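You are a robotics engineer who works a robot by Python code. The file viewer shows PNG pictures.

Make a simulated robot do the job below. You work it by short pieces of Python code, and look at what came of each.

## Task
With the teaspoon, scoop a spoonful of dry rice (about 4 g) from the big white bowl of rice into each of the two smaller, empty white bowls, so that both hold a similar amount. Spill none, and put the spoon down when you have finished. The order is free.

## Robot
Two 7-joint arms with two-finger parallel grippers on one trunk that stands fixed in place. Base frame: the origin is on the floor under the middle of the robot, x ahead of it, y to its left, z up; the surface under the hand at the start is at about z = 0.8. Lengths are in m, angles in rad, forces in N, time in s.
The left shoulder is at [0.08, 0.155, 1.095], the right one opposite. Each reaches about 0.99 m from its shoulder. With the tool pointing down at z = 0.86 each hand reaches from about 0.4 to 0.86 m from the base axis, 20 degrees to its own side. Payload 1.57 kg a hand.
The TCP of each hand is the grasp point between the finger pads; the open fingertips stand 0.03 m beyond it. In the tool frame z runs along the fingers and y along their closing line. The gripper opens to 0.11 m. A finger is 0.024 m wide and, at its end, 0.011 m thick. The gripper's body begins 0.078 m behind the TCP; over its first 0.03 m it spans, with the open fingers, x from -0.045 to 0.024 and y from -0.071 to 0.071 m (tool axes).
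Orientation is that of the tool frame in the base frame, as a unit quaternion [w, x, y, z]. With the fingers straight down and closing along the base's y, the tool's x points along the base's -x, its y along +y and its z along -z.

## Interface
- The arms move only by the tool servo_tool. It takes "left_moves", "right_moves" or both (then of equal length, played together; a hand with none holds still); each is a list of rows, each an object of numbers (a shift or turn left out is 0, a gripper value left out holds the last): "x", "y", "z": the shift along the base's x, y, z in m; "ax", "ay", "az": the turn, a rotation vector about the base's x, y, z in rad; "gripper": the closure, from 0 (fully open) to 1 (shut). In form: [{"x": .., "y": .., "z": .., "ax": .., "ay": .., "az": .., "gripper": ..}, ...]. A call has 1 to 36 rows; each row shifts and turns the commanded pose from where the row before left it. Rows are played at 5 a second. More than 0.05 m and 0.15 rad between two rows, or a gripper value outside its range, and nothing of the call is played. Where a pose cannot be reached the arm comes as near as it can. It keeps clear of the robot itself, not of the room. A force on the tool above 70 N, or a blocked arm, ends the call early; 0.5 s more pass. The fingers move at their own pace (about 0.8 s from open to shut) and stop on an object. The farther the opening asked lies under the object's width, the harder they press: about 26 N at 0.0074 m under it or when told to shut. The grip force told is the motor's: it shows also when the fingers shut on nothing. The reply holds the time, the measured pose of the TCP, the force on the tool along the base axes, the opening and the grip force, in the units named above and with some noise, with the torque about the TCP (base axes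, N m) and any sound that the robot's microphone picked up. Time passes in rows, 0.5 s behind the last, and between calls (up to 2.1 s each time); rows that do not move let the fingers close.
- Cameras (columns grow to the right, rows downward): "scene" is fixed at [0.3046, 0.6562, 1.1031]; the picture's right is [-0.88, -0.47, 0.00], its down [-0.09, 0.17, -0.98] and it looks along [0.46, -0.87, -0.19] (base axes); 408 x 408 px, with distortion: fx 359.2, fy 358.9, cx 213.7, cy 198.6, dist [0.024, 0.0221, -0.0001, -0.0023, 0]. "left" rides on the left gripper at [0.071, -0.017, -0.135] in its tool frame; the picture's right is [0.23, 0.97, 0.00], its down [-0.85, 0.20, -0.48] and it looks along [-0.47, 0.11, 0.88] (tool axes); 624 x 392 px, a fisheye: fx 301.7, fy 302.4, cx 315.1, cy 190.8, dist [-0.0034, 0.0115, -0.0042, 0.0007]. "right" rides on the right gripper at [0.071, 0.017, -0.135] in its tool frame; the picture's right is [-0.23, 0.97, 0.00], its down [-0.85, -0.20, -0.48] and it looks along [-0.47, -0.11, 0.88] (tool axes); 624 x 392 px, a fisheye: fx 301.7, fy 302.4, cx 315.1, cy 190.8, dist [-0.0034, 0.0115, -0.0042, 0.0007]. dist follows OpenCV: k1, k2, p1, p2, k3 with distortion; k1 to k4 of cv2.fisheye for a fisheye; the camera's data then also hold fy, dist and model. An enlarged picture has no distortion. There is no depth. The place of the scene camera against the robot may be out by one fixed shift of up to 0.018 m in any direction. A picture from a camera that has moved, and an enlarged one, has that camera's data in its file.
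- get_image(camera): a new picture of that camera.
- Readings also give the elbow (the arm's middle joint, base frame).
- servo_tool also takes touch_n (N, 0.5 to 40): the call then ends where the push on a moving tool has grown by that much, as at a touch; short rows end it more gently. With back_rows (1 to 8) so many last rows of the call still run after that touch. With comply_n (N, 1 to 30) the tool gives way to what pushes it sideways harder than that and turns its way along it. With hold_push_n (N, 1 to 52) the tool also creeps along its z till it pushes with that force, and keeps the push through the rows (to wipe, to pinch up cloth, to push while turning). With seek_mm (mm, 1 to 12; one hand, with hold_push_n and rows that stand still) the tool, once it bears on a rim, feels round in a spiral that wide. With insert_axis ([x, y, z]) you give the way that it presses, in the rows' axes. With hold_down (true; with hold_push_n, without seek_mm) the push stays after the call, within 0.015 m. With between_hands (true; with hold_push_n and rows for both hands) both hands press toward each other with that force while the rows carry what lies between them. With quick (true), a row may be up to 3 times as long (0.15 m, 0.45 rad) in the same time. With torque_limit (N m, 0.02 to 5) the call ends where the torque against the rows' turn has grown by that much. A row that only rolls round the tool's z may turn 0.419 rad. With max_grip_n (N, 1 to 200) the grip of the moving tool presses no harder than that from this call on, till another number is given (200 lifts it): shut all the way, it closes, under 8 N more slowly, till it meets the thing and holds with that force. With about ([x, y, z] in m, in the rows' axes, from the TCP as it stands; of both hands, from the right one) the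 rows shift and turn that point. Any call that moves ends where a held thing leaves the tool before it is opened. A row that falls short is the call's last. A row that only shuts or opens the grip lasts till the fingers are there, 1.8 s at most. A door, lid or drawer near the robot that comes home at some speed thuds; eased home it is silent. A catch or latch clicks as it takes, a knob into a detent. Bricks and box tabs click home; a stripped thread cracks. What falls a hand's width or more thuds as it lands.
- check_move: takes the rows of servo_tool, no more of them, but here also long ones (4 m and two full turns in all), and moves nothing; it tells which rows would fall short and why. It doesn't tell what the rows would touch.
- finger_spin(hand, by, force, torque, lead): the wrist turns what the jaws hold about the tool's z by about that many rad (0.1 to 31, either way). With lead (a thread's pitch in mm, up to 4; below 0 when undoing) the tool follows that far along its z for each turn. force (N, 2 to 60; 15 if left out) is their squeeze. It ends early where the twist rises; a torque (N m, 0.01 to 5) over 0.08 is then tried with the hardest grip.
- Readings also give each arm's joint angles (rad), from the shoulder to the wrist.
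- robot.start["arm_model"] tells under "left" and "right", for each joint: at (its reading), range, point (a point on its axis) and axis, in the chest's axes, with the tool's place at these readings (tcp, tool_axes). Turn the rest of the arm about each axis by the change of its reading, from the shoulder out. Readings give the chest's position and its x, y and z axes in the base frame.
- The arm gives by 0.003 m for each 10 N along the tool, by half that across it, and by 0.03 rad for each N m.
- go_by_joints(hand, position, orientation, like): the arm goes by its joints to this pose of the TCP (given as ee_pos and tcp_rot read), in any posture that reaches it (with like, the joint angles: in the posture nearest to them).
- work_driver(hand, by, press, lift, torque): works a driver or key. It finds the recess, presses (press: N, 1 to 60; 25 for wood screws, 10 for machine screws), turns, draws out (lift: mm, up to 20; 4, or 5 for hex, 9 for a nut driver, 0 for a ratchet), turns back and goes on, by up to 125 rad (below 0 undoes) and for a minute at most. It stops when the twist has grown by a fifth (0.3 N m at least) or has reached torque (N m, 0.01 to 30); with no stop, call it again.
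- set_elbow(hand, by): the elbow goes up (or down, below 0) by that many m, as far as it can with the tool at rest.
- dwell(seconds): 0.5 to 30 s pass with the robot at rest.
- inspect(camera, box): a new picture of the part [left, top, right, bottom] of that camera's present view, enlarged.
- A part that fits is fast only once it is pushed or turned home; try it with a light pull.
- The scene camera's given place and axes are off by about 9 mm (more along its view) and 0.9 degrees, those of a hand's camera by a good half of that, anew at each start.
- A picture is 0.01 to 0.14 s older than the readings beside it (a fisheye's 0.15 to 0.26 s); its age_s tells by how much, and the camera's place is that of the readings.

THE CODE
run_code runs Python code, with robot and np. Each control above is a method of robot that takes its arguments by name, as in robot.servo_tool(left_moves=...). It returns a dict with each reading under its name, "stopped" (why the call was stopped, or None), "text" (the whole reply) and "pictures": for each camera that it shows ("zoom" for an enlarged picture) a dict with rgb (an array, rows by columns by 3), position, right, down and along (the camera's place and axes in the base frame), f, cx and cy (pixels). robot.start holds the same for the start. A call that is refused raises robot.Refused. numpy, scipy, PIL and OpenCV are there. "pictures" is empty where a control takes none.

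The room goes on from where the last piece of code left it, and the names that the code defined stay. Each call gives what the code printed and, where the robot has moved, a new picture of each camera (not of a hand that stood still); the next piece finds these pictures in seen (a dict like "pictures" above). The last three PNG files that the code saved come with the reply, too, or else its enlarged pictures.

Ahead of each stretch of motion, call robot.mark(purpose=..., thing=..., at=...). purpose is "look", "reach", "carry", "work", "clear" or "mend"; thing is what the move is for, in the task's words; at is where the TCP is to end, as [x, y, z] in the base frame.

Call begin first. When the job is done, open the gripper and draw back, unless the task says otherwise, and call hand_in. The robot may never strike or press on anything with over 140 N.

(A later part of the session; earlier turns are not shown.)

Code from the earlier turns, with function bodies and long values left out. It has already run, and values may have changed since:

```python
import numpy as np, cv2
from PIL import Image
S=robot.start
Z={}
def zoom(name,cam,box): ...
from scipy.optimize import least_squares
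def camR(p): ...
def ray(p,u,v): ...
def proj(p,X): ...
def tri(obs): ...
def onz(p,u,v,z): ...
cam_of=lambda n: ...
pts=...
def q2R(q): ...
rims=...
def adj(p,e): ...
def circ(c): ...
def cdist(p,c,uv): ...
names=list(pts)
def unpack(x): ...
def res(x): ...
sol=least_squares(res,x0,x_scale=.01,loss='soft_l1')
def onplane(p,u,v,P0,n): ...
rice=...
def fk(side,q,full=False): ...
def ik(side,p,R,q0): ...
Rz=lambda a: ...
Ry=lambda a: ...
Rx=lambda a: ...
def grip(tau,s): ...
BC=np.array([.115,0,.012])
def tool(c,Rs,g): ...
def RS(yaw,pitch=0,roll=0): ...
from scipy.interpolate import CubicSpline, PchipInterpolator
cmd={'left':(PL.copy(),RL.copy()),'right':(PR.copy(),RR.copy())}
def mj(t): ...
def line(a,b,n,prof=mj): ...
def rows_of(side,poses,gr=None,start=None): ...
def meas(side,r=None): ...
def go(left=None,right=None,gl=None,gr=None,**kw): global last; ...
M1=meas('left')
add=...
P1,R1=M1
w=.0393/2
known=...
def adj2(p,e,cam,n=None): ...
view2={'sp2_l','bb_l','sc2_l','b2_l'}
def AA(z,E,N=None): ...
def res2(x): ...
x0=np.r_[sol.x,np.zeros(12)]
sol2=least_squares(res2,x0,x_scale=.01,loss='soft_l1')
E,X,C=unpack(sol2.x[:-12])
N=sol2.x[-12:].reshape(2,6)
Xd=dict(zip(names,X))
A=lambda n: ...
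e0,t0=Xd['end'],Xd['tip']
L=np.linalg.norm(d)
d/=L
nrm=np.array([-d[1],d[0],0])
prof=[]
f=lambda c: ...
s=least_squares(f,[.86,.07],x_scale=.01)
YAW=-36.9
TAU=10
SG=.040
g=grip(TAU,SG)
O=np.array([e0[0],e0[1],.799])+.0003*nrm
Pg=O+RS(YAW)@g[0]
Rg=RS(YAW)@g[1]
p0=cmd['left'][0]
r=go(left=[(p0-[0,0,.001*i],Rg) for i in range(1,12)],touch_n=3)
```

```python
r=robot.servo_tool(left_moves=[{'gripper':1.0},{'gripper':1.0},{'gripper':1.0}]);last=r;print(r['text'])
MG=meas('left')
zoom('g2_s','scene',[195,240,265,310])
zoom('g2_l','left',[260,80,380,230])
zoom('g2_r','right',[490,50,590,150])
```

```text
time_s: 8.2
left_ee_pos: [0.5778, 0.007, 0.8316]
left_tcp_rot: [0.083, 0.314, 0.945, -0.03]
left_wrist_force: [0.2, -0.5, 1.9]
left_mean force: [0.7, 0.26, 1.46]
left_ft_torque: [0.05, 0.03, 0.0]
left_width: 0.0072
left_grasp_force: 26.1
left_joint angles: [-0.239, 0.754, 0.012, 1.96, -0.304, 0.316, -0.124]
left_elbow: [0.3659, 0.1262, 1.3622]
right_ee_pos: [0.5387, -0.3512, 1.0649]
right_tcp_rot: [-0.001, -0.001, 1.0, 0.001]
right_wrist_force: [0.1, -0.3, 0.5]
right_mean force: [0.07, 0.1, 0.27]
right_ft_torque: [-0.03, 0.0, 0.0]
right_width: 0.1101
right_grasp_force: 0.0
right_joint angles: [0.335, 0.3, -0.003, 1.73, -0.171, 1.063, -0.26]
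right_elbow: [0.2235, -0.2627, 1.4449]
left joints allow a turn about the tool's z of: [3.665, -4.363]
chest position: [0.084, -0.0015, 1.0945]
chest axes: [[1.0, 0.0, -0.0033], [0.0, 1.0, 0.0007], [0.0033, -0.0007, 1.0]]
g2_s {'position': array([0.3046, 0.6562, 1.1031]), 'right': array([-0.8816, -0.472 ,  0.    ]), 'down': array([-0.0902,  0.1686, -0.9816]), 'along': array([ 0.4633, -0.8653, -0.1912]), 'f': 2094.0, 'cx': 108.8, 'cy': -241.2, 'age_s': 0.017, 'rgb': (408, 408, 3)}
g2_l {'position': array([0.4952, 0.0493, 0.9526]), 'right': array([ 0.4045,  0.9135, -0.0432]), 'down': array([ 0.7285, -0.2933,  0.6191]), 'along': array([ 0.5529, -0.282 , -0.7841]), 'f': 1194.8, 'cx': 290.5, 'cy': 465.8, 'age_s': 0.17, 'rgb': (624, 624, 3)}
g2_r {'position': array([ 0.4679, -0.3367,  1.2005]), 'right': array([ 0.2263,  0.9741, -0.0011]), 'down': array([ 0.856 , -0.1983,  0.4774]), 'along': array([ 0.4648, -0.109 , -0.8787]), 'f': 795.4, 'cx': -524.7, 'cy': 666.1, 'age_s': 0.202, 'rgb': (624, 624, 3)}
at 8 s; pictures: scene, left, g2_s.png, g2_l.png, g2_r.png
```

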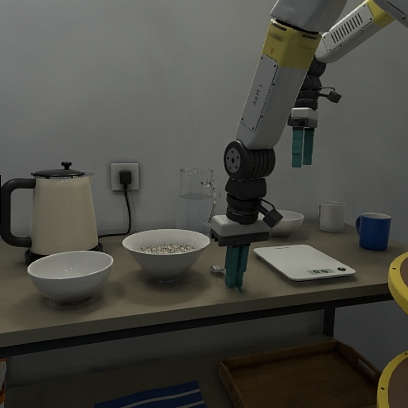

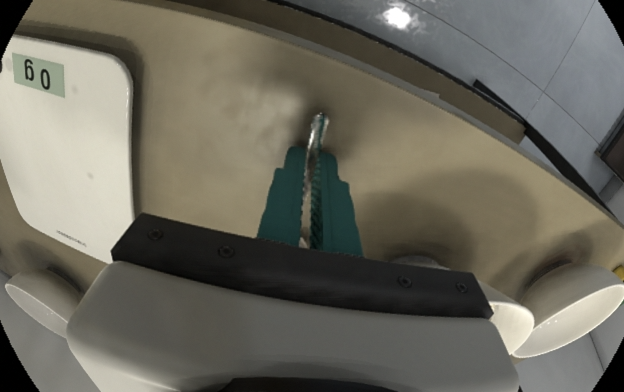

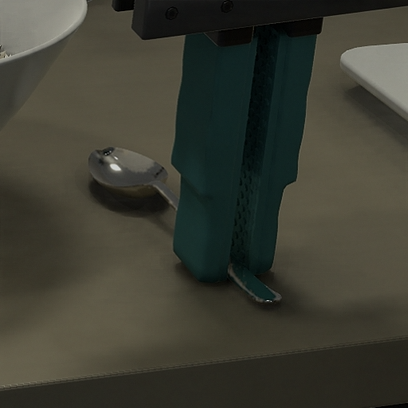

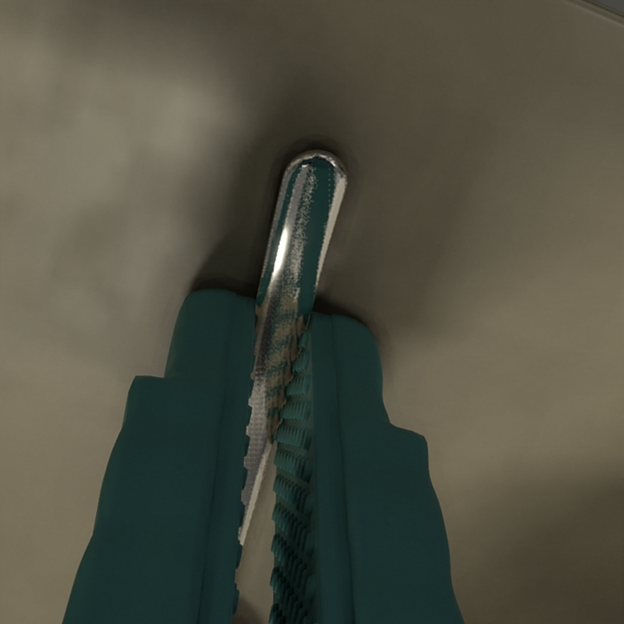

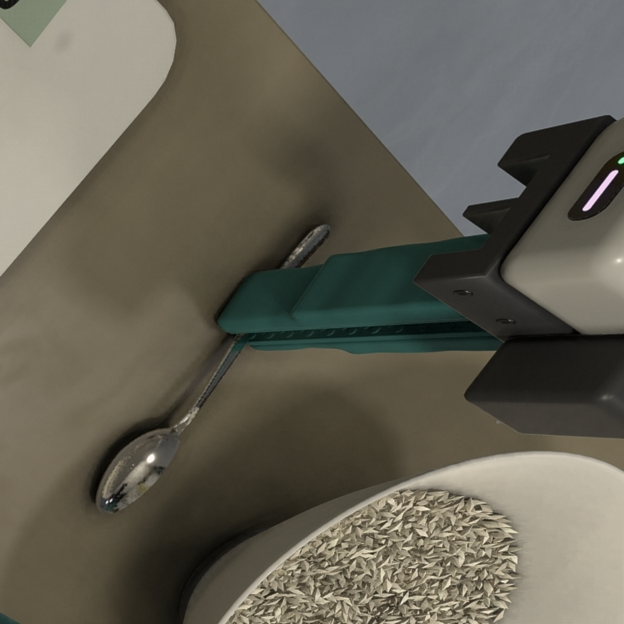

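```python
yawm=np.degrees(np.arctan2(MG[1][0,1]*-1,MG[1][1,1]));print('tool yaw',yawm)
O=np.array([e0[0],e0[1],.7995])-.0014*nrm;RS0=RS(-36.9)
g=(RS0.T@(MG[0]-O),RS0.T@MG[1]);print(g)
cmd['left']=(np.array([.5797,.0069,.8311])+[0,0,0.0],Rg)
# sample points, spoon frame
sp=[[s,y,h] for s,h in[(0,0),(.01,0),(.022,.001),(.044,.004),(.067,.009),(.083,.0115),(.093,.011)] for y in(-.004,.004)]
for a in np.linspace(0,2*np.pi,16,endpoint=False):
    for k,h in((1,.011),(.75,.005),(.4,.001)): sp.append([.1155+.023*k*np.cos(a),.0137*k*np.sin(a),h-.06*.023*k*np.cos(a)])
sp=np.array(sp)
fing=np.array([[x,y,z] for x in(-.012,0,.012) for y,z in[(-.015,.03),(.015,.03),(-.022,0),(.022,0),(-.024,-.03),(.024,-.03),(-.024,-.06),(.024,-.06)]])
body=np.array([[x,y,z] for x in(-.045,-.01,.03) for y in(-.071,-.035,0,.035,.071) for z in(-.07,-.11,-.14)]+[[.071+a,-.017+b,-.135+c] for a in(-.025,.025) for b in(-.025,.025) for c in(-.03,.02)])
def wall(prof):
    prof=np.array(prof);return np.concatenate([np.linspace(prof[i],prof[i+1],20) for i in range(len(prof)-1)])
WB=wall([(0,.812),(.03,.812),(.048,.829),(.0705,.854),(.0905,.8845),(.0945,.8845),(.076,.854),(.036,.808),(.035,.8)])
WS=wall([(0,.811),(.033,.811),(.05,.824),(.063,.843),(.071,.867),(.075,.867),(.068,.843),(.054,.822),(.033,.806),(.033,.8)])
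def clr(P,c,W):
    rz=np.stack([np.hypot(P[:,0]-c[0],P[:,1]-c[1]),P[:,2]],1);return np.linalg.norm(rz[:,None]-W[None],axis=2).min(1)
def world(c,Rs):
    p,R=tool(c,Rs,g);return np.array(c)+(sp-BC)@Rs.T,p+fing@R.T,p+body@R.T
CB,C1,C2=C[0][:2],C[1][:2],C[2][:2]
def K(u,z,ph,yaw=-45,v=0,roll=0,c=None):
    c=CB if c is None else c
    a=np.radians(yaw);return [c[0]+u*np.cos(a)-v*np.sin(a),c[1]+u*np.sin(a)+v*np.cos(a),z,yaw,ph,roll]
def spl(keys,ts,n=None,ease=True):
    keys=np.array(keys,float);ts=np.array(ts,float);n=n or int(round(ts[-1]*5))
    f=PchipInterpolator(np.r_[ts[0]-1,ts,ts[-1]+1],np.vstack([keys[0],keys,keys[-1]]))
    return f(np.linspace(0,ts[-1],n+1)[1:])
def poses(ks): return [tool(k[:3],RS(*k[3:]),g) for k in ks]
def report(ks,q=None,show=True):
    q=np.array(last['left_joint angles']) if q is None else q
    for k in ks:
        a,b,c=world(k[:3],RS(*k[3:]));p,R=tool(k[:3],RS(*k[3:]),g);q,ep,er=ik('left',p,R,q)
        cl=lambda P:min(clr(P,CB,WB).min(),clr(P,C1,WS).min(),clr(P,C2,WS).min())*1e3
        if show: print(np.round(k,3),'clr handle %.0f bowl %.0f fing %.0f body %.0f  fingz %.3f bodyz %.3f'%(cl(a[:14]),cl(a[14:]),cl(b),cl(c),b[:,2].min(),c[:,2].min()),np.round(q,2),'%.1f'%ep)
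    return q
k0=list(O+RS0@BC)+[-36.9,0,0]
kin=[k0,[k0[0],k0[1],.86,-37.5,0,0],[k0[0]+.012,k0[1]+.012,.907,-39,8,0],K(-.04,.912,28,-43,-.025),K(-.030,.882,40)]
kin_=spl(kin,[0,.8,1.4,2.2,3.2])
q=report(kin_)
print()
ksc=[K(-.030,.882,40),K(-.004,.851,40),K(.011,.842,35),K(.021,.845,29),K(.028,.853,21),K(.028,.868,10),K(.018,.895,0)]
q=report(spl(ksc,[0,1.2,1.9,2.6,3.4,4.2,5.2]),q)
```

```text
tool yaw -36.78397110248185
(array([0.0332, 0.0006, 0.0321]), array([[-0.9844, -0.002 ,  0.1758],
       [-0.0028,  1.    , -0.0042],
       [-0.1758, -0.0046, -0.9844]]))
[  0.643  -0.043   0.816 -36.949   0.      0.   ] clr handle 57 bowl 45 fing 42 body 29  fingz 0.805 bodyz 0.900 [-0.23  0.75  0.02  1.95 -0.3   0.33 -0.13] 0.0
[  0.643  -0.043   0.829 -37.082   0.      0.   ] clr handle 50 bowl 37 fing 39 body 41  fingz 0.817 bodyz 0.912 [-0.23  0.72  0.03  1.95 -0.3   0.36 -0.14] 0.0
[  0.643  -0.043   0.845 -37.273   0.      0.   ] clr handle 42 bowl 28 fing 40 body 55  fingz 0.833 bodyz 0.928 [-0.22  0.69  0.04  1.95 -0.29  0.39 -0.15] 0.0
[  0.643  -0.043   0.86  -37.5     0.      0.   ] clr handle 34 bowl 20 fing 36 body 69  fingz 0.848 bodyz 0.943 [-0.21  0.66  0.06  1.95 -0.28  0.42 -0.15] 0.0
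[  0.645  -0.041   0.878 -37.848   1.312   0.   ] clr handle 22 bowl 9 fing 37 body 87  fingz 0.868 bodyz 0.964 [-0.21  0.64  0.07  1.92 -0.27  0.51 -0.17] 0.0
[  0.649  -0.037   0.897 -38.372   4.402   0.   ] clr handle 20 bowl 5 fing 30 body 109  fingz 0.892 bodyz 0.989 [-0.21  0.62  0.08  1.85 -0.26  0.64 -0.19] 0.0
[  0.655  -0.031   0.907 -39.      8.      0.   ] clr handle 26 bowl 10 fing 33 body 124  fingz 0.908 bodyz 1.007 [-0.21  0.63  0.08  1.76 -0.26  0.77 -0.21] 0.0
[  0.661  -0.016   0.909 -39.885  12.437   0.   ] clr handle 28 bowl 12 fing 34 body 130  fingz 0.916 bodyz 1.014 [-0.21  0.66  0.07  1.67 -0.27  0.91 -0.25] 0.0
[  0.669   0.007   0.911 -41.038  18.071   0.   ] clr handle 33 bowl 23 fing 40 body 134  fingz 0.924 bodyz 1.018 [-0.2   0.71  0.06  1.55 -0.29  1.07 -0.3 ] 0.0
[  0.677   0.03    0.912 -42.171  23.669   0.   ] clr handle 40 bowl 34 fing 47 body 136  fingz 0.931 bodyz 1.020 [-0.19  0.77  0.04  1.43 -0.31  1.22 -0.34] 0.0
[  0.684   0.043   0.912 -43.     28.      0.   ] clr handle 44 bowl 39 fing 52 body 137  fingz 0.936 bodyz 1.021 [-0.2   0.82  0.03  1.32 -0.33  1.34 -0.38] 0.0
[  0.69    0.047   0.909 -43.58   31.351   0.   ] clr handle 46 bowl 41 fing 52 body 133  fingz 0.936 bodyz 1.017 [-0.21  0.88  0.02  1.22 -0.35  1.43 -0.4 ] 0.0
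[  0.697   0.05    0.901 -44.122  34.59    0.   ] clr handle 44 bowl 41 fing 48 body 125  fingz 0.932 bodyz 1.009 [-0.22  0.95  0.    1.11 -0.36  1.51 -0.42] 0.0
[  0.703   0.053   0.893 -44.575  37.353   0.   ] clr handle 39 bowl 40 fing 41 body 116  fingz 0.926 bodyz 1.000 [-0.23  1.01 -0.01  1.01 -0.38  1.58 -0.44] 0.0
[  0.707   0.054   0.885 -44.885  39.278   0.   ] clr handle 35 bowl 38 fing 36 body 109  fingz 0.920 bodyz 0.992 [-0.23  1.07 -0.01  0.94 -0.39  1.64 -0.45] 0.0
[  0.709   0.055   0.882 -45.     40.      0.   ] clr handle 34 bowl 37 fing 34 body 105  fingz 0.918 bodyz 0.988 [-0.23  1.09 -0.02  0.91 -0.39  1.66 -0.46] 0.0

[  0.71    0.054   0.88  -45.     40.      0.   ] clr handle 33 bowl 37 fing 32 body 103  fingz 0.916 bodyz 0.986 [-0.23  1.09 -0.02  0.9  -0.39  1.66 -0.46] 0.0
[  0.712   0.052   0.875 -45.     40.      0.   ] clr handle 31 bowl 36 fing 29 body 99  fingz 0.911 bodyz 0.982 [-0.24  1.11 -0.02  0.88 -0.39  1.66 -0.46] 0.0
[  0.716   0.048   0.869 -45.     40.      0.   ] clr handle 26 bowl 36 fing 25 body 92  fingz 0.905 bodyz 0.975 [-0.24  1.13 -0.02  0.85 -0.39  1.67 -0.46] 0.0
[  0.72    0.044   0.862 -45.     40.      0.   ] clr handle 24 bowl 32 fing 22 body 86  fingz 0.898 bodyz 0.968 [-0.24  1.16 -0.02  0.81 -0.39  1.68 -0.46] 0.0
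[  0.724   0.04    0.856 -45.     40.      0.   ] clr handle 23 bowl 26 fing 20 body 79  fingz 0.892 bodyz 0.962 [-0.24  1.19 -0.01  0.77 -0.39  1.69 -0.46] 0.0
[  0.727   0.037   0.851 -45.     40.      0.   ] clr handle 20 bowl 21 fing 17 body 74  fingz 0.887 bodyz 0.957 [-0.24  1.22 -0.01  0.73 -0.39  1.7  -0.47] 0.0
[  0.73    0.033   0.848 -45.     39.327   0.   ] clr handle 18 bowl 18 fing 17 body 71  fingz 0.883 bodyz 0.954 [-0.24  1.23 -0.01  0.72 -0.38  1.69 -0.46] 0.0
[  0.734   0.03    0.844 -45.     37.731   0.   ] clr handle 15 bowl 15 fing 17 body 68  fingz 0.878 bodyz 0.951 [-0.24  1.21 -0.    0.75 -0.38  1.65 -0.46] 0.0
[  0.737   0.027   0.842 -45.     35.849   0.   ] clr handle 12 bowl 13 fing 16 body 67  fingz 0.874 bodyz 0.950 [-0.23  1.19  0.    0.79 -0.37  1.6  -0.45] 0.0
[  0.739   0.025   0.842 -45.     34.208   0.   ] clr handle 12 bowl 10 fing 17 body 67  fingz 0.872 bodyz 0.950 [-0.23  1.17  0.01  0.83 -0.37  1.56 -0.44] 0.0
[  0.741   0.023   0.843 -45.     32.552   0.   ] clr handle 10 bowl 9 fing 18 body 68  fingz 0.871 bodyz 0.951 [-0.22  1.15  0.02  0.86 -0.36  1.52 -0.44] 0.0
[  0.743   0.021   0.844 -45.     30.812   0.   ] clr handle 9 bowl 8 fing 18 body 69  fingz 0.871 bodyz 0.952 [-0.21  1.13  0.02  0.9  -0.35  1.48 -0.43] 0.0
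[  0.745   0.019   0.845 -45.     29.      0.   ] clr handle 8 bowl 7 fing 19 body 71  fingz 0.870 bodyz 0.954 [-0.21  1.11  0.03  0.95 -0.35  1.43 -0.43] 0.0
[  0.747   0.017   0.846 -45.     27.148   0.   ] clr handle 7 bowl 7 fing 19 body 72  fingz 0.869 bodyz 0.955 [-0.2   1.08  0.04  0.99 -0.34  1.38 -0.43] 0.0
[  0.748   0.016   0.848 -45.     25.236   0.   ] clr handle 7 bowl 6 fing 19 body 74  fingz 0.869 bodyz 0.957 [-0.19  1.06  0.04  1.03 -0.34  1.34 -0.43] 0.0
[  0.749   0.014   0.851 -45.     23.207   0.   ] clr handle 6 bowl 7 fing 20 body 76  fingz 0.869 bodyz 0.959 [-0.18  1.04  0.05  1.07 -0.33  1.28 -0.43] 0.0
[  0.75    0.014   0.853 -45.     21.      0.   ] clr handle 5 bowl 8 fing 19 body 78  fingz 0.869 bodyz 0.961 [-0.16  1.01  0.06  1.13 -0.33  1.23 -0.43] 0.0
[  0.75    0.014   0.856 -45.     18.415   0.   ] clr handle 3 bowl 10 fing 18 body 81  fingz 0.869 bodyz 0.963 [-0.15  0.97  0.07  1.19 -0.32  1.16 -0.43] 0.0
[  0.75    0.014   0.86  -45.     15.507   0.   ] clr handle 1 bowl 13 fing 17 body 84  fingz 0.870 bodyz 0.966 [-0.13  0.94  0.08  1.25 -0.31  1.08 -0.43] 0.0
[  0.75    0.014   0.864 -45.     12.595   0.   ] clr handle 1 bowl 16 fing 16 body 86  fingz 0.871 bodyz 0.969 [-0.1   0.91  0.09  1.31 -0.3   1.01 -0.44] 0.0
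[  0.75    0.014   0.868 -45.     10.      0.   ] clr handle 2 bowl 20 fing 16 body 87  fingz 0.872 bodyz 0.972 [-0.08  0.88  0.11  1.36 -0.29  0.95 -0.45] 0.0
[  0.749   0.015   0.874 -45.      7.469   0.   ] clr handle 1 bowl 25 fing 16 body 88  fingz 0.874 bodyz 0.972 [-0.06  0.85  0.12  1.41 -0.28  0.89 -0.47] 0.0
[  0.747   0.016   0.881 -45.      4.803   0.   ] clr handle 1 bowl 31 fing 16 body 90  fingz 0.876 bodyz 0.974 [-0.03  0.82  0.14  1.47 -0.27  0.83 -0.48] 0.0
[  0.745   0.019   0.888 -45.      2.402   0.   ] clr handle 2 bowl 38 fing 15 body 92  fingz 0.880 bodyz 0.976 [-0.01  0.79  0.15  1.52 -0.26  0.77 -0.5 ] 0.0
[  0.744   0.02    0.893 -45.      0.667   0.   ] clr handle 2 bowl 43 fing 15 body 94  fingz 0.882 bodyz 0.978 [ 0.01  0.77  0.17  1.55 -0.25  0.73 -0.51] 0.0
[  0.743   0.021   0.895 -45.      0.      0.   ] clr handle 2 bowl 45 fing 15 body 95  fingz 0.883 bodyz 0.978 [ 0.02  0.76  0.17  1.56 -0.25  0.72 -0.52] 0.0
at 8 s; pictures: none, as the robot has not moved
```

```python
cmd['left']=MG
kin=[k0,[k0[0],k0[1],.865,-37.3,0,0],[k0[0]+.006,k0[1]+.006,.912,-38.5,5,0],K(-.045,.916,26,-43,-.03),K(-.030,.882,40)]
kin_=spl(kin,[0,.7,1.3,2.1,3.2])
print(min(clr(world(k[:3],RS(*k[3:]))[0],CB,WB).min() for k in kin_))
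ps=poses(kin_)
ck=robot.check_move(left_moves=rows_of('left',ps+poses(spl(ksc[:4],[0,1.2,1.9,2.6]))));print(ck['text'][:400])
robot.mark(purpose='carry',thing='teaspoon to the big bowl of rice',at=[float(v) for v in ps[-1][0]])
r=go(left=ps)
def overlay(name,k=None,extra=()):
    p=A(name);im=np.ascontiguousarray(Z[name]['rgb']).copy()
    P,R=meas('left');Rs=R@g[1].T;o=P-Rs@g[0]
    for u,v in proj(p,o+sp@Rs.T): cv2.circle(im,(int(round(u)),int(round(v))),1,(255,0,0),-1)
    for c in C:
        for u,v in proj(p,circ(c)[::15]):
            if abs(u)<2000 and abs(v)<2000: cv2.circle(im,(int(round(u)),int(round(v))),1,(0,255,0),-1)
    Image.fromarray(im).save(name+'.png')
zoom('p_s','scene',[115,185,220,290]);zoom('p_r','right',[520,120,620,240]);overlay('p_s');overlay('p_r')
```

```text
0.008544952573081377
every row is in reach
left err mm [ 1.4 -1.   0.3] rot [ 0.008  0.002 -0.004]
time_s: 11.7
left_ee_pos: [0.6755, 0.0896, 0.9503]
left_tcp_rot: [-0.241, 0.369, 0.892, 0.101]
left_wrist_force: [-0.7, -0.4, -1.2]
left_ft_torque: [0.0, 0.02, 0.03]
left_width: 0.0072
left_grasp_force: 25.7
left_joint angles: [-0.236, 1.077, -0.012, 0.92, -0.398, 1.653, -0.454]
left_elbow: [0.4324, 0.0972, 1.2568]
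right_ee_pos: [0.5386, -0.3514, 1.0648]
right_tcp_rot: [-0.001, -0.001, 1.0, 0.001]
right_wrist_force: [0.2, 0.6, 0.9]
right_ft_torque: [0.04, -0.01, -0.02]
right_width: 0.1101
right_grasp_force: 0.0
right_joint angles: [0.335, 0.298, -0.003, 1.733, -0.171, 1.061, -0.26]
right_elbow: [0.2258, -0.263, 1.4452]
left joints allow a turn about the tool's z of: [2.793, -3.84]
chest position: [0.0838, -0.0012, 1.0942]
chest axes: [[1.0, 0.0, -0.0038], [0.0, 1.0, 0.0009], [0.0038, -0.0009, 1.0]]
p_s {'position': array([0.3046, 0.6562, 1.1031]), 'right': array([-0.8816, -0.472 ,  0.    ]), 'down': array([-0.0902,  0.1686, -0.9816]), 'along': array([ 0.4633, -0.8653, -0.1912]), 'f': 1395.5, 'cx': 382.6, 'cy': 53.0, 'age_s': 0.014, 'rgb': (408, 408, 3)}
p_r {'position': array([ 0.4679, -0.3369,  1.2005]), 'right': array([ 0.2263,  0.9741, -0.001 ]), 'down': array([ 0.8559, -0.1984,  0.4776]), 'along': array([ 0.465 , -0.109 , -0.8786]), 'f': 758.7, 'cx': -612.3, 'cy': 357.3, 'age_s': 0.198, 'rgb': (624, 624, 3)}
at 12 s; pictures: scene, left, p_s.png, p_r.png
```

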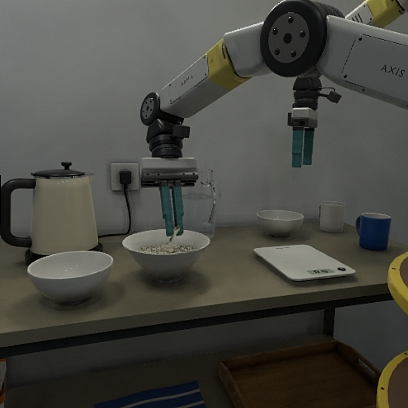

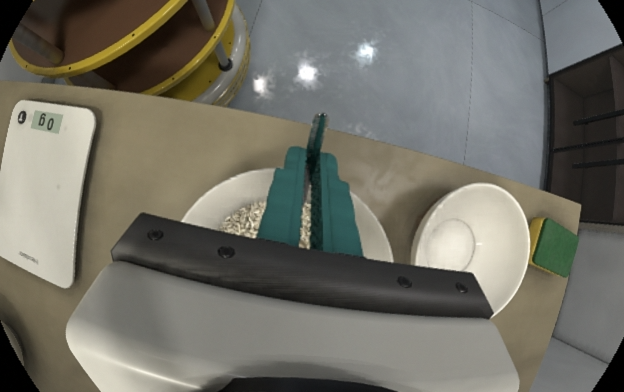

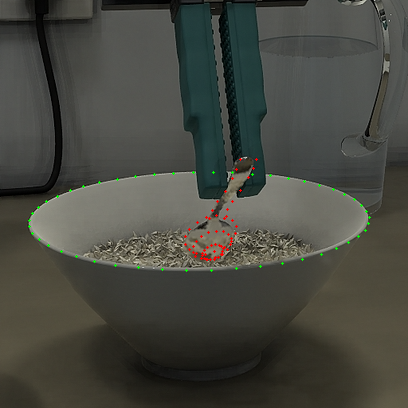

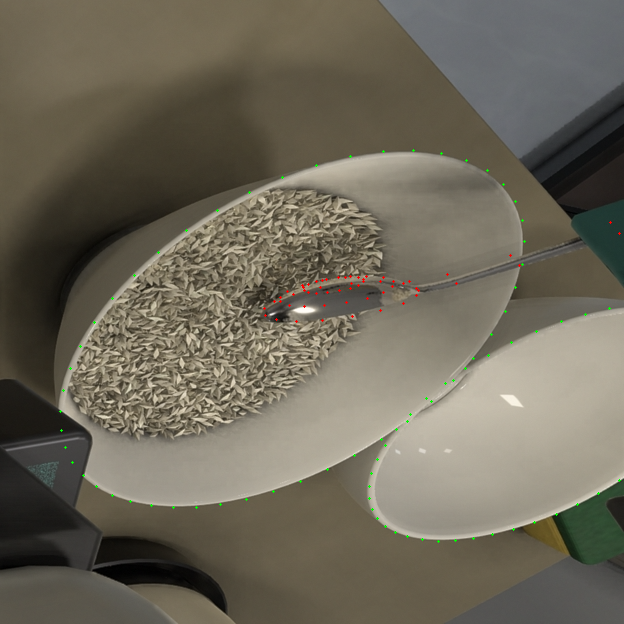

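```python
ksc=[K(-.030,.882,40),K(-.005,.851,40),K(.009,.842,36),K(.018,.844,31)]
ks=spl(ksc,[0,1.4,2.2,2.8])
ps=poses(ks)
robot.mark(purpose='work',thing='scoop rice with the teaspoon',at=[float(v) for v in ps[-1][0]])
r=go(left=ps,touch_n=6)
zoom('p_s','scene',[115,185,220,290]);zoom('p_r','right',[520,120,620,240]);zoom('p_l','left',[260,80,380,230])
```

```text
left err mm [ 0.7 -0.4  1.1] rot [ 0.005  0.    -0.001]
time_s: 15.3
left_ee_pos: [0.7017, 0.0634, 0.9045]
left_tcp_rot: [-0.169, 0.375, 0.909, 0.07]
left_wrist_force: [-0.6, -0.1, -0.4]
left_ft_torque: [0.02, 0.02, 0.03]
left_width: 0.0071
left_grasp_force: 26.1
left_joint angles: [-0.218, 1.115, 0.024, 0.929, -0.36, 1.468, -0.426]
left_elbow: [0.4416, 0.0966, 1.2422]
right_ee_pos: [0.5386, -0.3513, 1.0649]
right_tcp_rot: [-0.001, -0.001, 1.0, 0.001]
right_wrist_force: [0.1, 0.7, 1.0]
right_ft_torque: [-0.01, 0.0, 0.05]
right_width: 0.1101
right_grasp_force: 0.0
right_joint angles: [0.335, 0.298, -0.003, 1.731, -0.171, 1.063, -0.26]
right_elbow: [0.2258, -0.263, 1.4452]
left joints allow a turn about the tool's z of: [2.793, -3.84]
chest position: [0.0836, -0.0012, 1.0942]
chest axes: [[1.0, -0.0001, -0.0037], [0.0001, 1.0, 0.0008], [0.0037, -0.0008, 1.0]]
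p_s {'position': array([0.3046, 0.6562, 1.1031]), 'right': array([-0.8816, -0.472 ,  0.    ]), 'down': array([-0.0902,  0.1686, -0.9816]), 'along': array([ 0.4633, -0.8653, -0.1912]), 'f': 1395.5, 'cx': 382.6, 'cy': 53.0, 'age_s': 0.024, 'rgb': (408, 408, 3)}
p_r {'position': array([ 0.468 , -0.3369,  1.2005]), 'right': array([ 0.2263,  0.9741, -0.001 ]), 'down': array([ 0.856 , -0.1984,  0.4773]), 'along': array([ 0.4647, -0.1089, -0.8787]), 'f': 758.7, 'cx': -612.3, 'cy': 357.3, 'age_s': 0.189, 'rgb': (624, 624, 3)}
p_l {'position': array([0.6777, 0.0637, 1.0559]), 'right': array([0.5373, 0.8393, 0.0823]), 'down': array([ 0.8277, -0.5435,  0.1391]), 'along': array([ 0.1615, -0.0067, -0.9869]), 'f': 1194.8, 'cx': 290.5, 'cy': 465.8, 'age_s': 0.181, 'rgb': (624, 624, 3)}
at 16 s; pictures: scene, left, p_s.png, p_r.png, p_l.png
```

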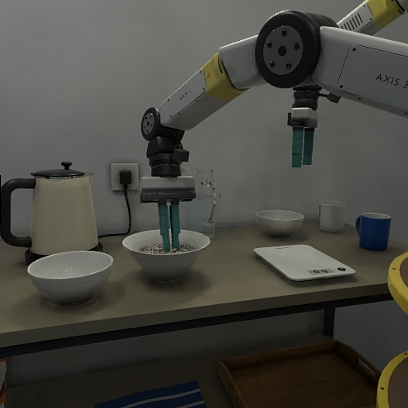

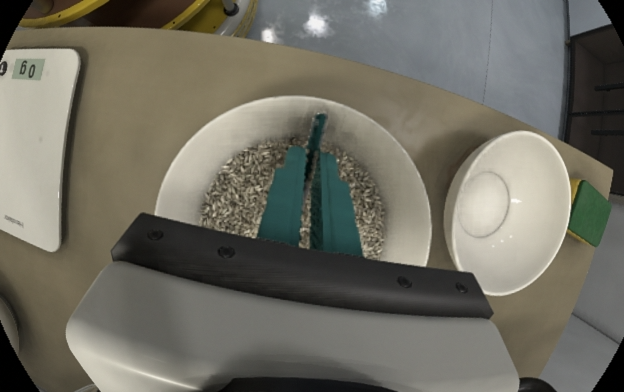

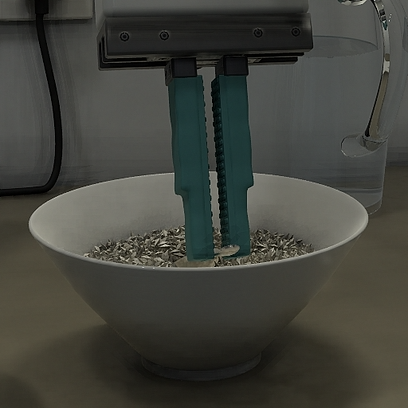

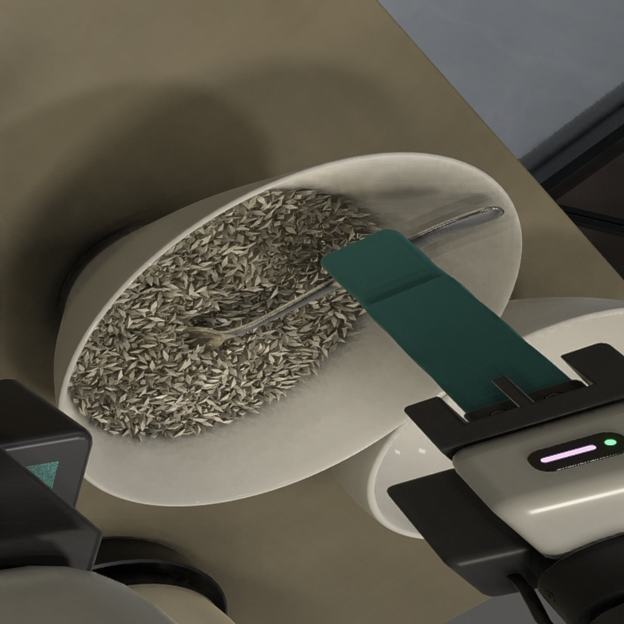

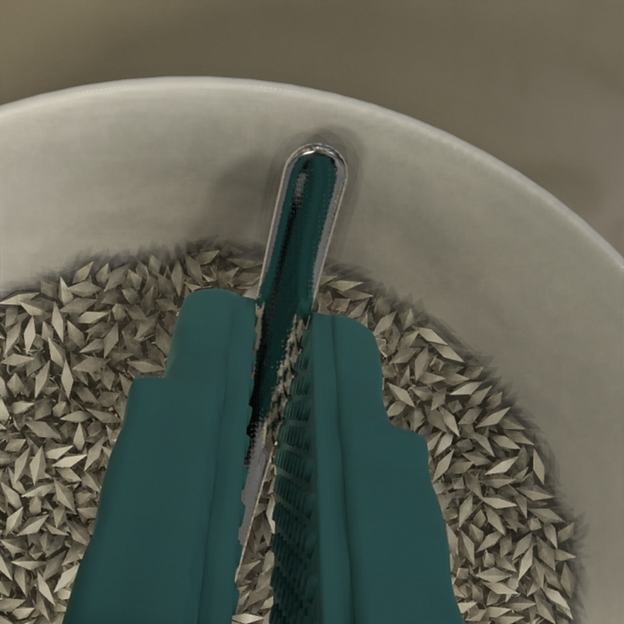

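```python
def spoon_pose():
    P,R=meas('left');Rs=R@g[1].T;return P-Rs@g[0],Rs
zoom('q_r','right',[535,135,605,205])
def ov2(name,out,pts_=None):
    p=A(name);im=np.ascontiguousarray(Z[name]['rgb']).copy();im=cv2.resize(im,None,fx=2,fy=2,interpolation=cv2.INTER_CUBIC)
    o,Rs=spoon_pose();P,R=meas('left')
    for u,v in proj(p,o+sp@Rs.T)*2+.5: cv2.circle(im,(int(round(u)),int(round(v))),2,(255,0,0),-1)
    for u,v in proj(p,P+fing@R.T)*2+.5: cv2.circle(im,(int(round(u)),int(round(v))),2,(255,255,0),-1)
    Image.fromarray(im).save(out)
ov2('q_r','q_r.png');ov2('p_s','q_s.png')
```

```text
q_r {'position': array([ 0.468 , -0.3368,  1.2005]), 'right': array([ 0.2263,  0.9741, -0.001 ]), 'down': array([ 0.856 , -0.1984,  0.4774]), 'along': array([ 0.4648, -0.1089, -0.8787]), 'f': 1126.4, 'cx': -1005.6, 'cy': 429.3, 'age_s': 0.194, 'rgb': (624, 624, 3)}
at 18 s; pictures: q_r.png, q_s.png
```

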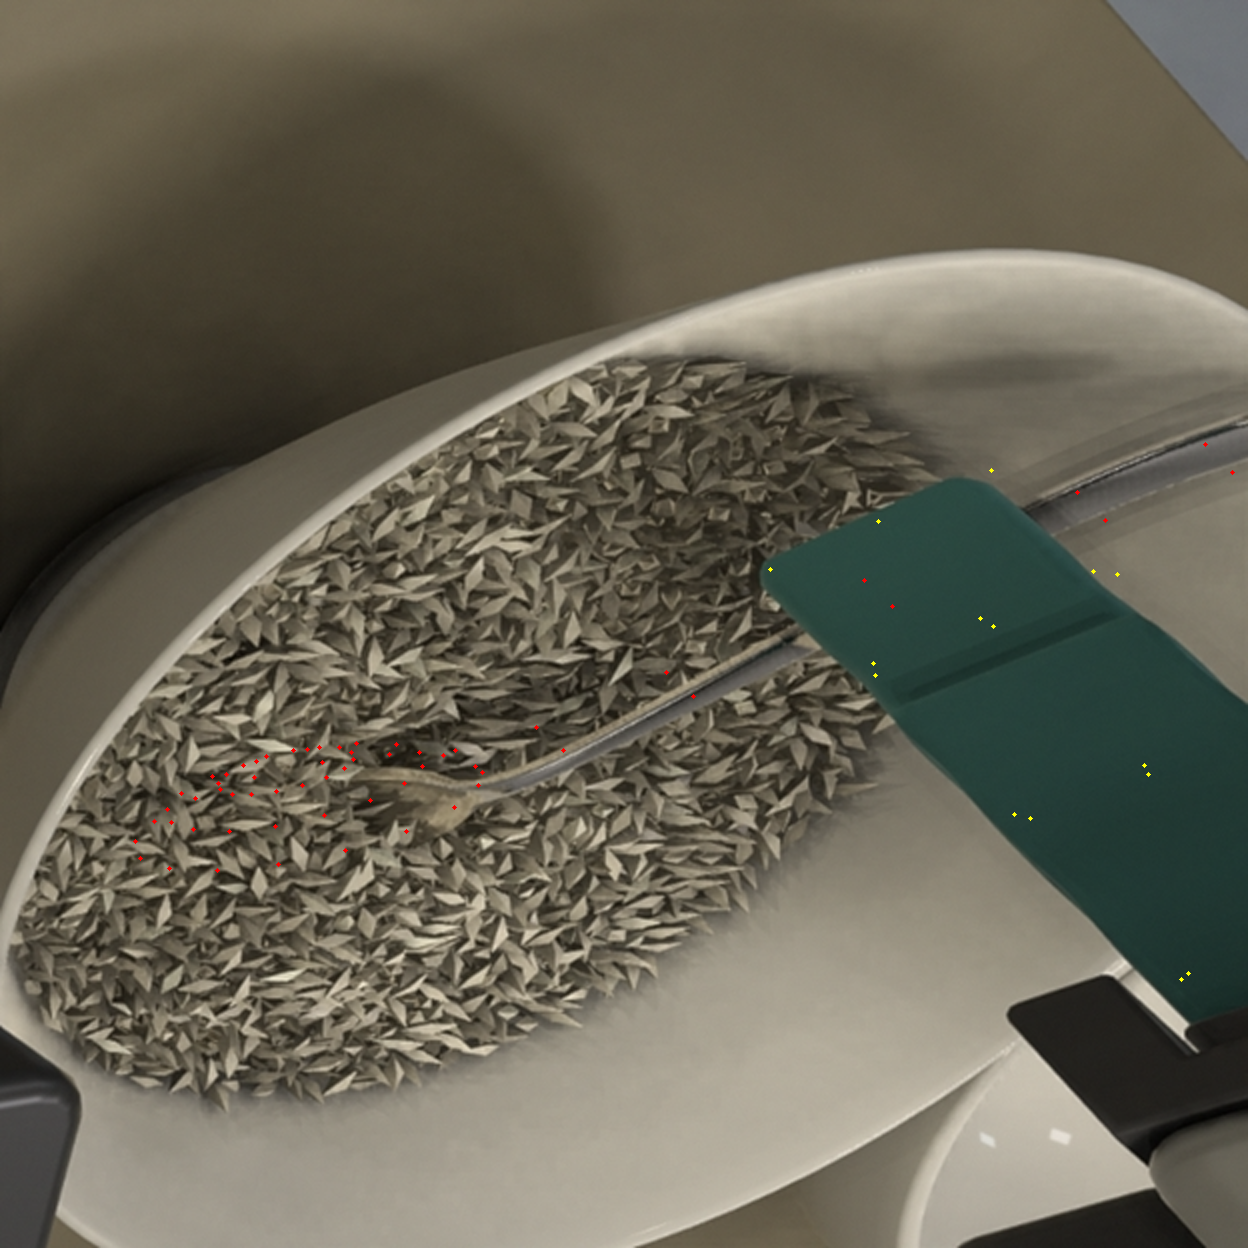

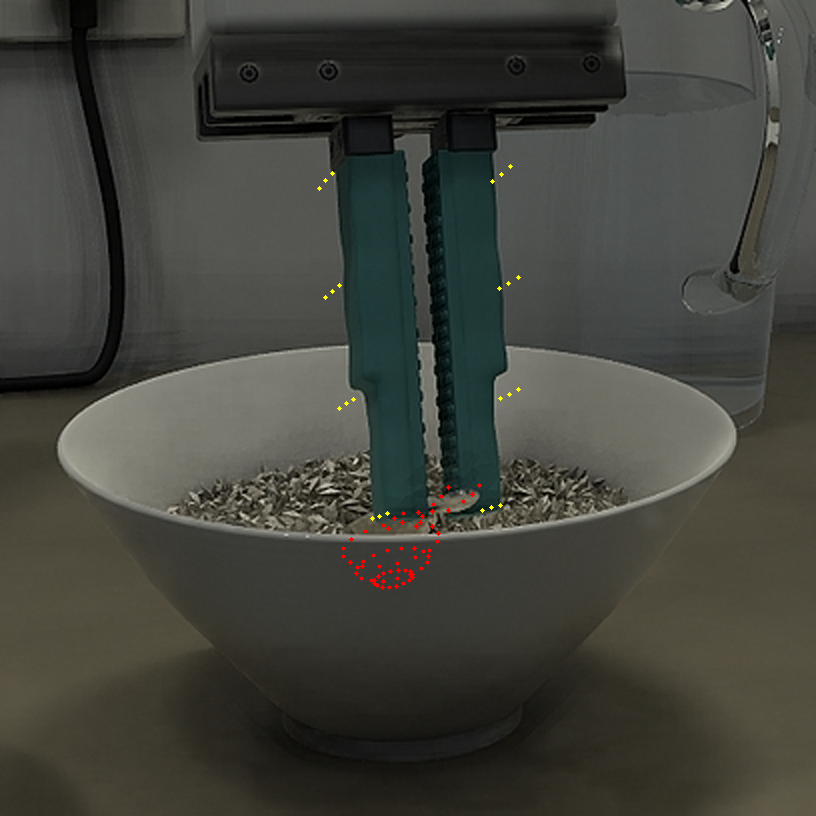

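```python
klift=[K(.018,.844,31),K(.025,.850,26),K(.028,.861,20),K(.027,.883,11),K(.018,.910,3)]
ks=spl(klift,[0,.9,1.7,2.6,3.6])
print([round(1e3*clr(world(k[:3],RS(*k[3:]))[0],CB,WB).min()) for k in ks])
ps=poses(ks)
robot.mark(purpose='work',thing='scoop rice with the teaspoon',at=[float(v) for v in ps[-1][0]])
r=go(left=ps)
zoom('p_s','scene',[130,195,200,265]);zoom('q_r','right',[545,135,620,210]);zoom('p_l','left',[260,80,380,230])
```

```text
[8, 8, 8, 8, 8, 8, 8, 8, 7, 7, 7, 8, 9, 11, 14, 16, 18, 19]
left err mm [ 0.9 -0.4  0.1] rot [ 0.004 -0.    -0.003]
time_s: 21.7
left_ee_pos: [0.6871, 0.0781, 0.9345]
left_tcp_rot: [0.056, 0.382, 0.922, -0.024]
left_wrist_force: [-0.4, 0.4, -0.7]
left_ft_torque: [0.01, 0.02, 0.01]
left_width: 0.0072
left_grasp_force: 26.3
left_joint angles: [-0.016, 0.745, 0.154, 1.517, -0.255, 0.824, -0.501]
left_elbow: [0.375, 0.1872, 1.3576]
right_ee_pos: [0.5386, -0.351, 1.065]
right_tcp_rot: [-0.001, -0.001, 1.0, 0.001]
right_wrist_force: [-0.1, 1.1, 0.4]
right_ft_torque: [-0.02, 0.0, -0.03]
right_width: 0.1101
right_grasp_force: 0.1
right_joint angles: [0.335, 0.3, -0.003, 1.731, -0.171, 1.063, -0.26]
right_elbow: [0.2226, -0.2644, 1.4454]
left joints allow a turn about the tool's z of: [2.967, -4.363]
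chest position: [0.0834, -0.0008, 1.0942]
chest axes: [[1.0, -0.0001, -0.0034], [0.0001, 1.0, 0.0005], [0.0034, -0.0005, 1.0]]
p_s {'position': array([0.3046, 0.6562, 1.1031]), 'right': array([-0.8816, -0.472 ,  0.    ]), 'down': array([-0.0902,  0.1686, -0.9816]), 'along': array([ 0.4633, -0.8653, -0.1912]), 'f': 2094.0, 'cx': 487.0, 'cy': 21.0, 'age_s': 0.044, 'rgb': (408, 408, 3)}
q_r {'position': array([ 0.4681, -0.3365,  1.2006]), 'right': array([ 0.2263,  0.9741, -0.0013]), 'down': array([ 0.856 , -0.1983,  0.4773]), 'along': array([ 0.4647, -0.1091, -0.8787]), 'f': 952.1, 'cx': -908.3, 'cy': 404.6, 'age_s': 0.195, 'rgb': (624, 624, 3)}
p_l {'position': array([0.6151, 0.1282, 1.0609]), 'right': array([ 0.5291,  0.8481, -0.0287]), 'down': array([ 0.7016, -0.4182,  0.5769]), 'along': array([ 0.4773, -0.3254, -0.8162]), 'f': 1194.8, 'cx': 290.5, 'cy': 465.8, 'age_s': 0.163, 'rgb': (624, 624, 3)}
at 22 s; pictures: scene, left, p_s.png, q_r.png, p_l.png
```

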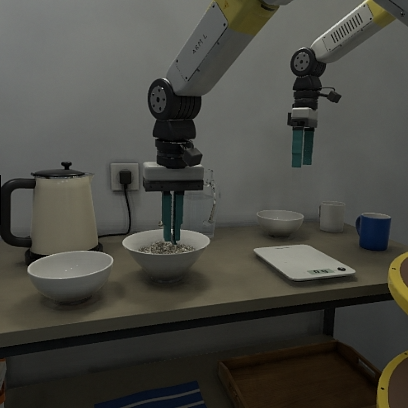

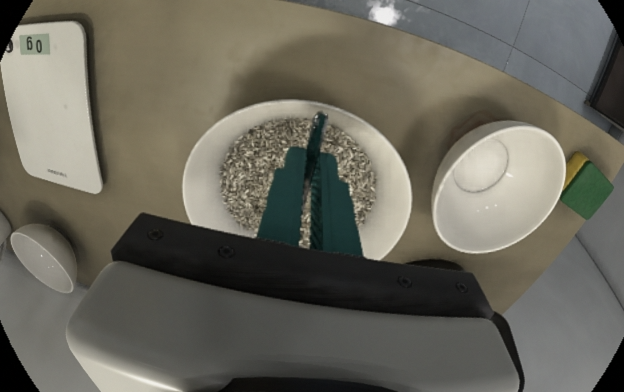

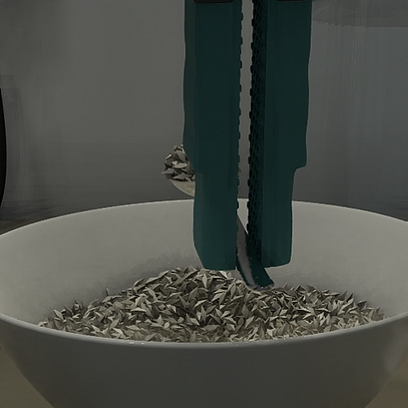

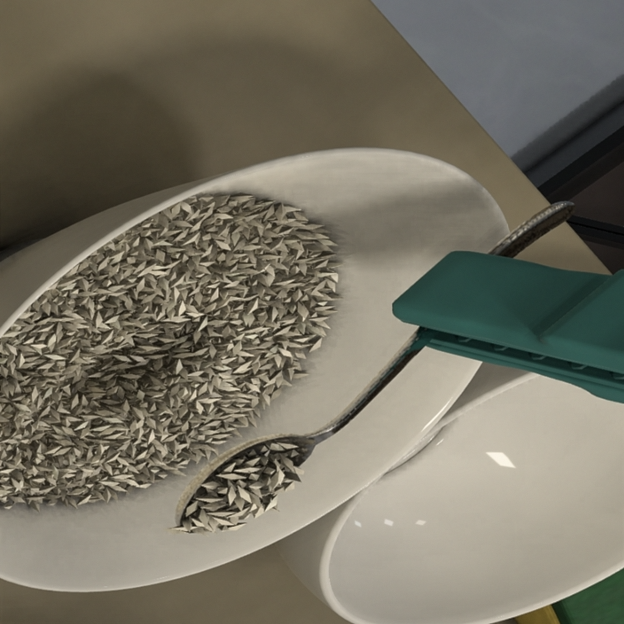

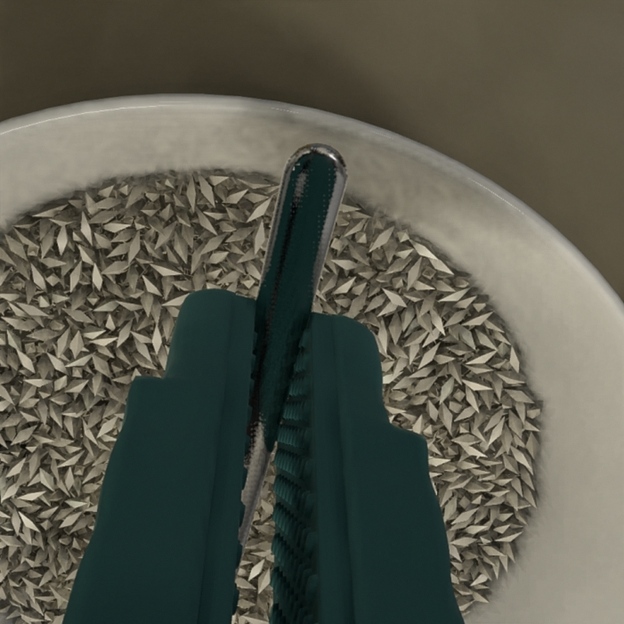

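```python
uv=proj(adj2(seen['right'] if 'right' in seen else S['pictures']['right'],E['r'],'r'),spoon_pose()[0]+spoon_pose()[1]@BC)[0];print(uv)
zoom('h_r','right',[int(uv[0])-17,int(uv[1])-17,int(uv[0])+17,int(uv[1])+17])
ov2('q_r','q_r.png')
zoom('h_s','scene',[148,208,184,244])
```

```text
[579.3295 206.2473]
h_r {'position': array([ 0.4681, -0.3365,  1.2006]), 'right': array([ 0.2263,  0.9741, -0.0013]), 'down': array([ 0.856 , -0.1983,  0.4773]), 'along': array([ 0.4647, -0.1091, -0.8787]), 'f': 2245.5, 'cx': -2391.8, 'cy': 148.8, 'age_s': 0.195, 'rgb': (624, 624, 3)}
h_s {'position': array([0.3046, 0.6562, 1.1031]), 'right': array([-0.8816, -0.472 ,  0.    ]), 'down': array([-0.0902,  0.1686, -0.9816]), 'along': array([ 0.4633, -0.8653, -0.1912]), 'f': 4068.5, 'cx': 743.2, 'cy': -106.3, 'age_s': 0.044, 'rgb': (408, 408, 3)}
at 22 s; pictures: h_r.png, q_r.png, h_s.png
```

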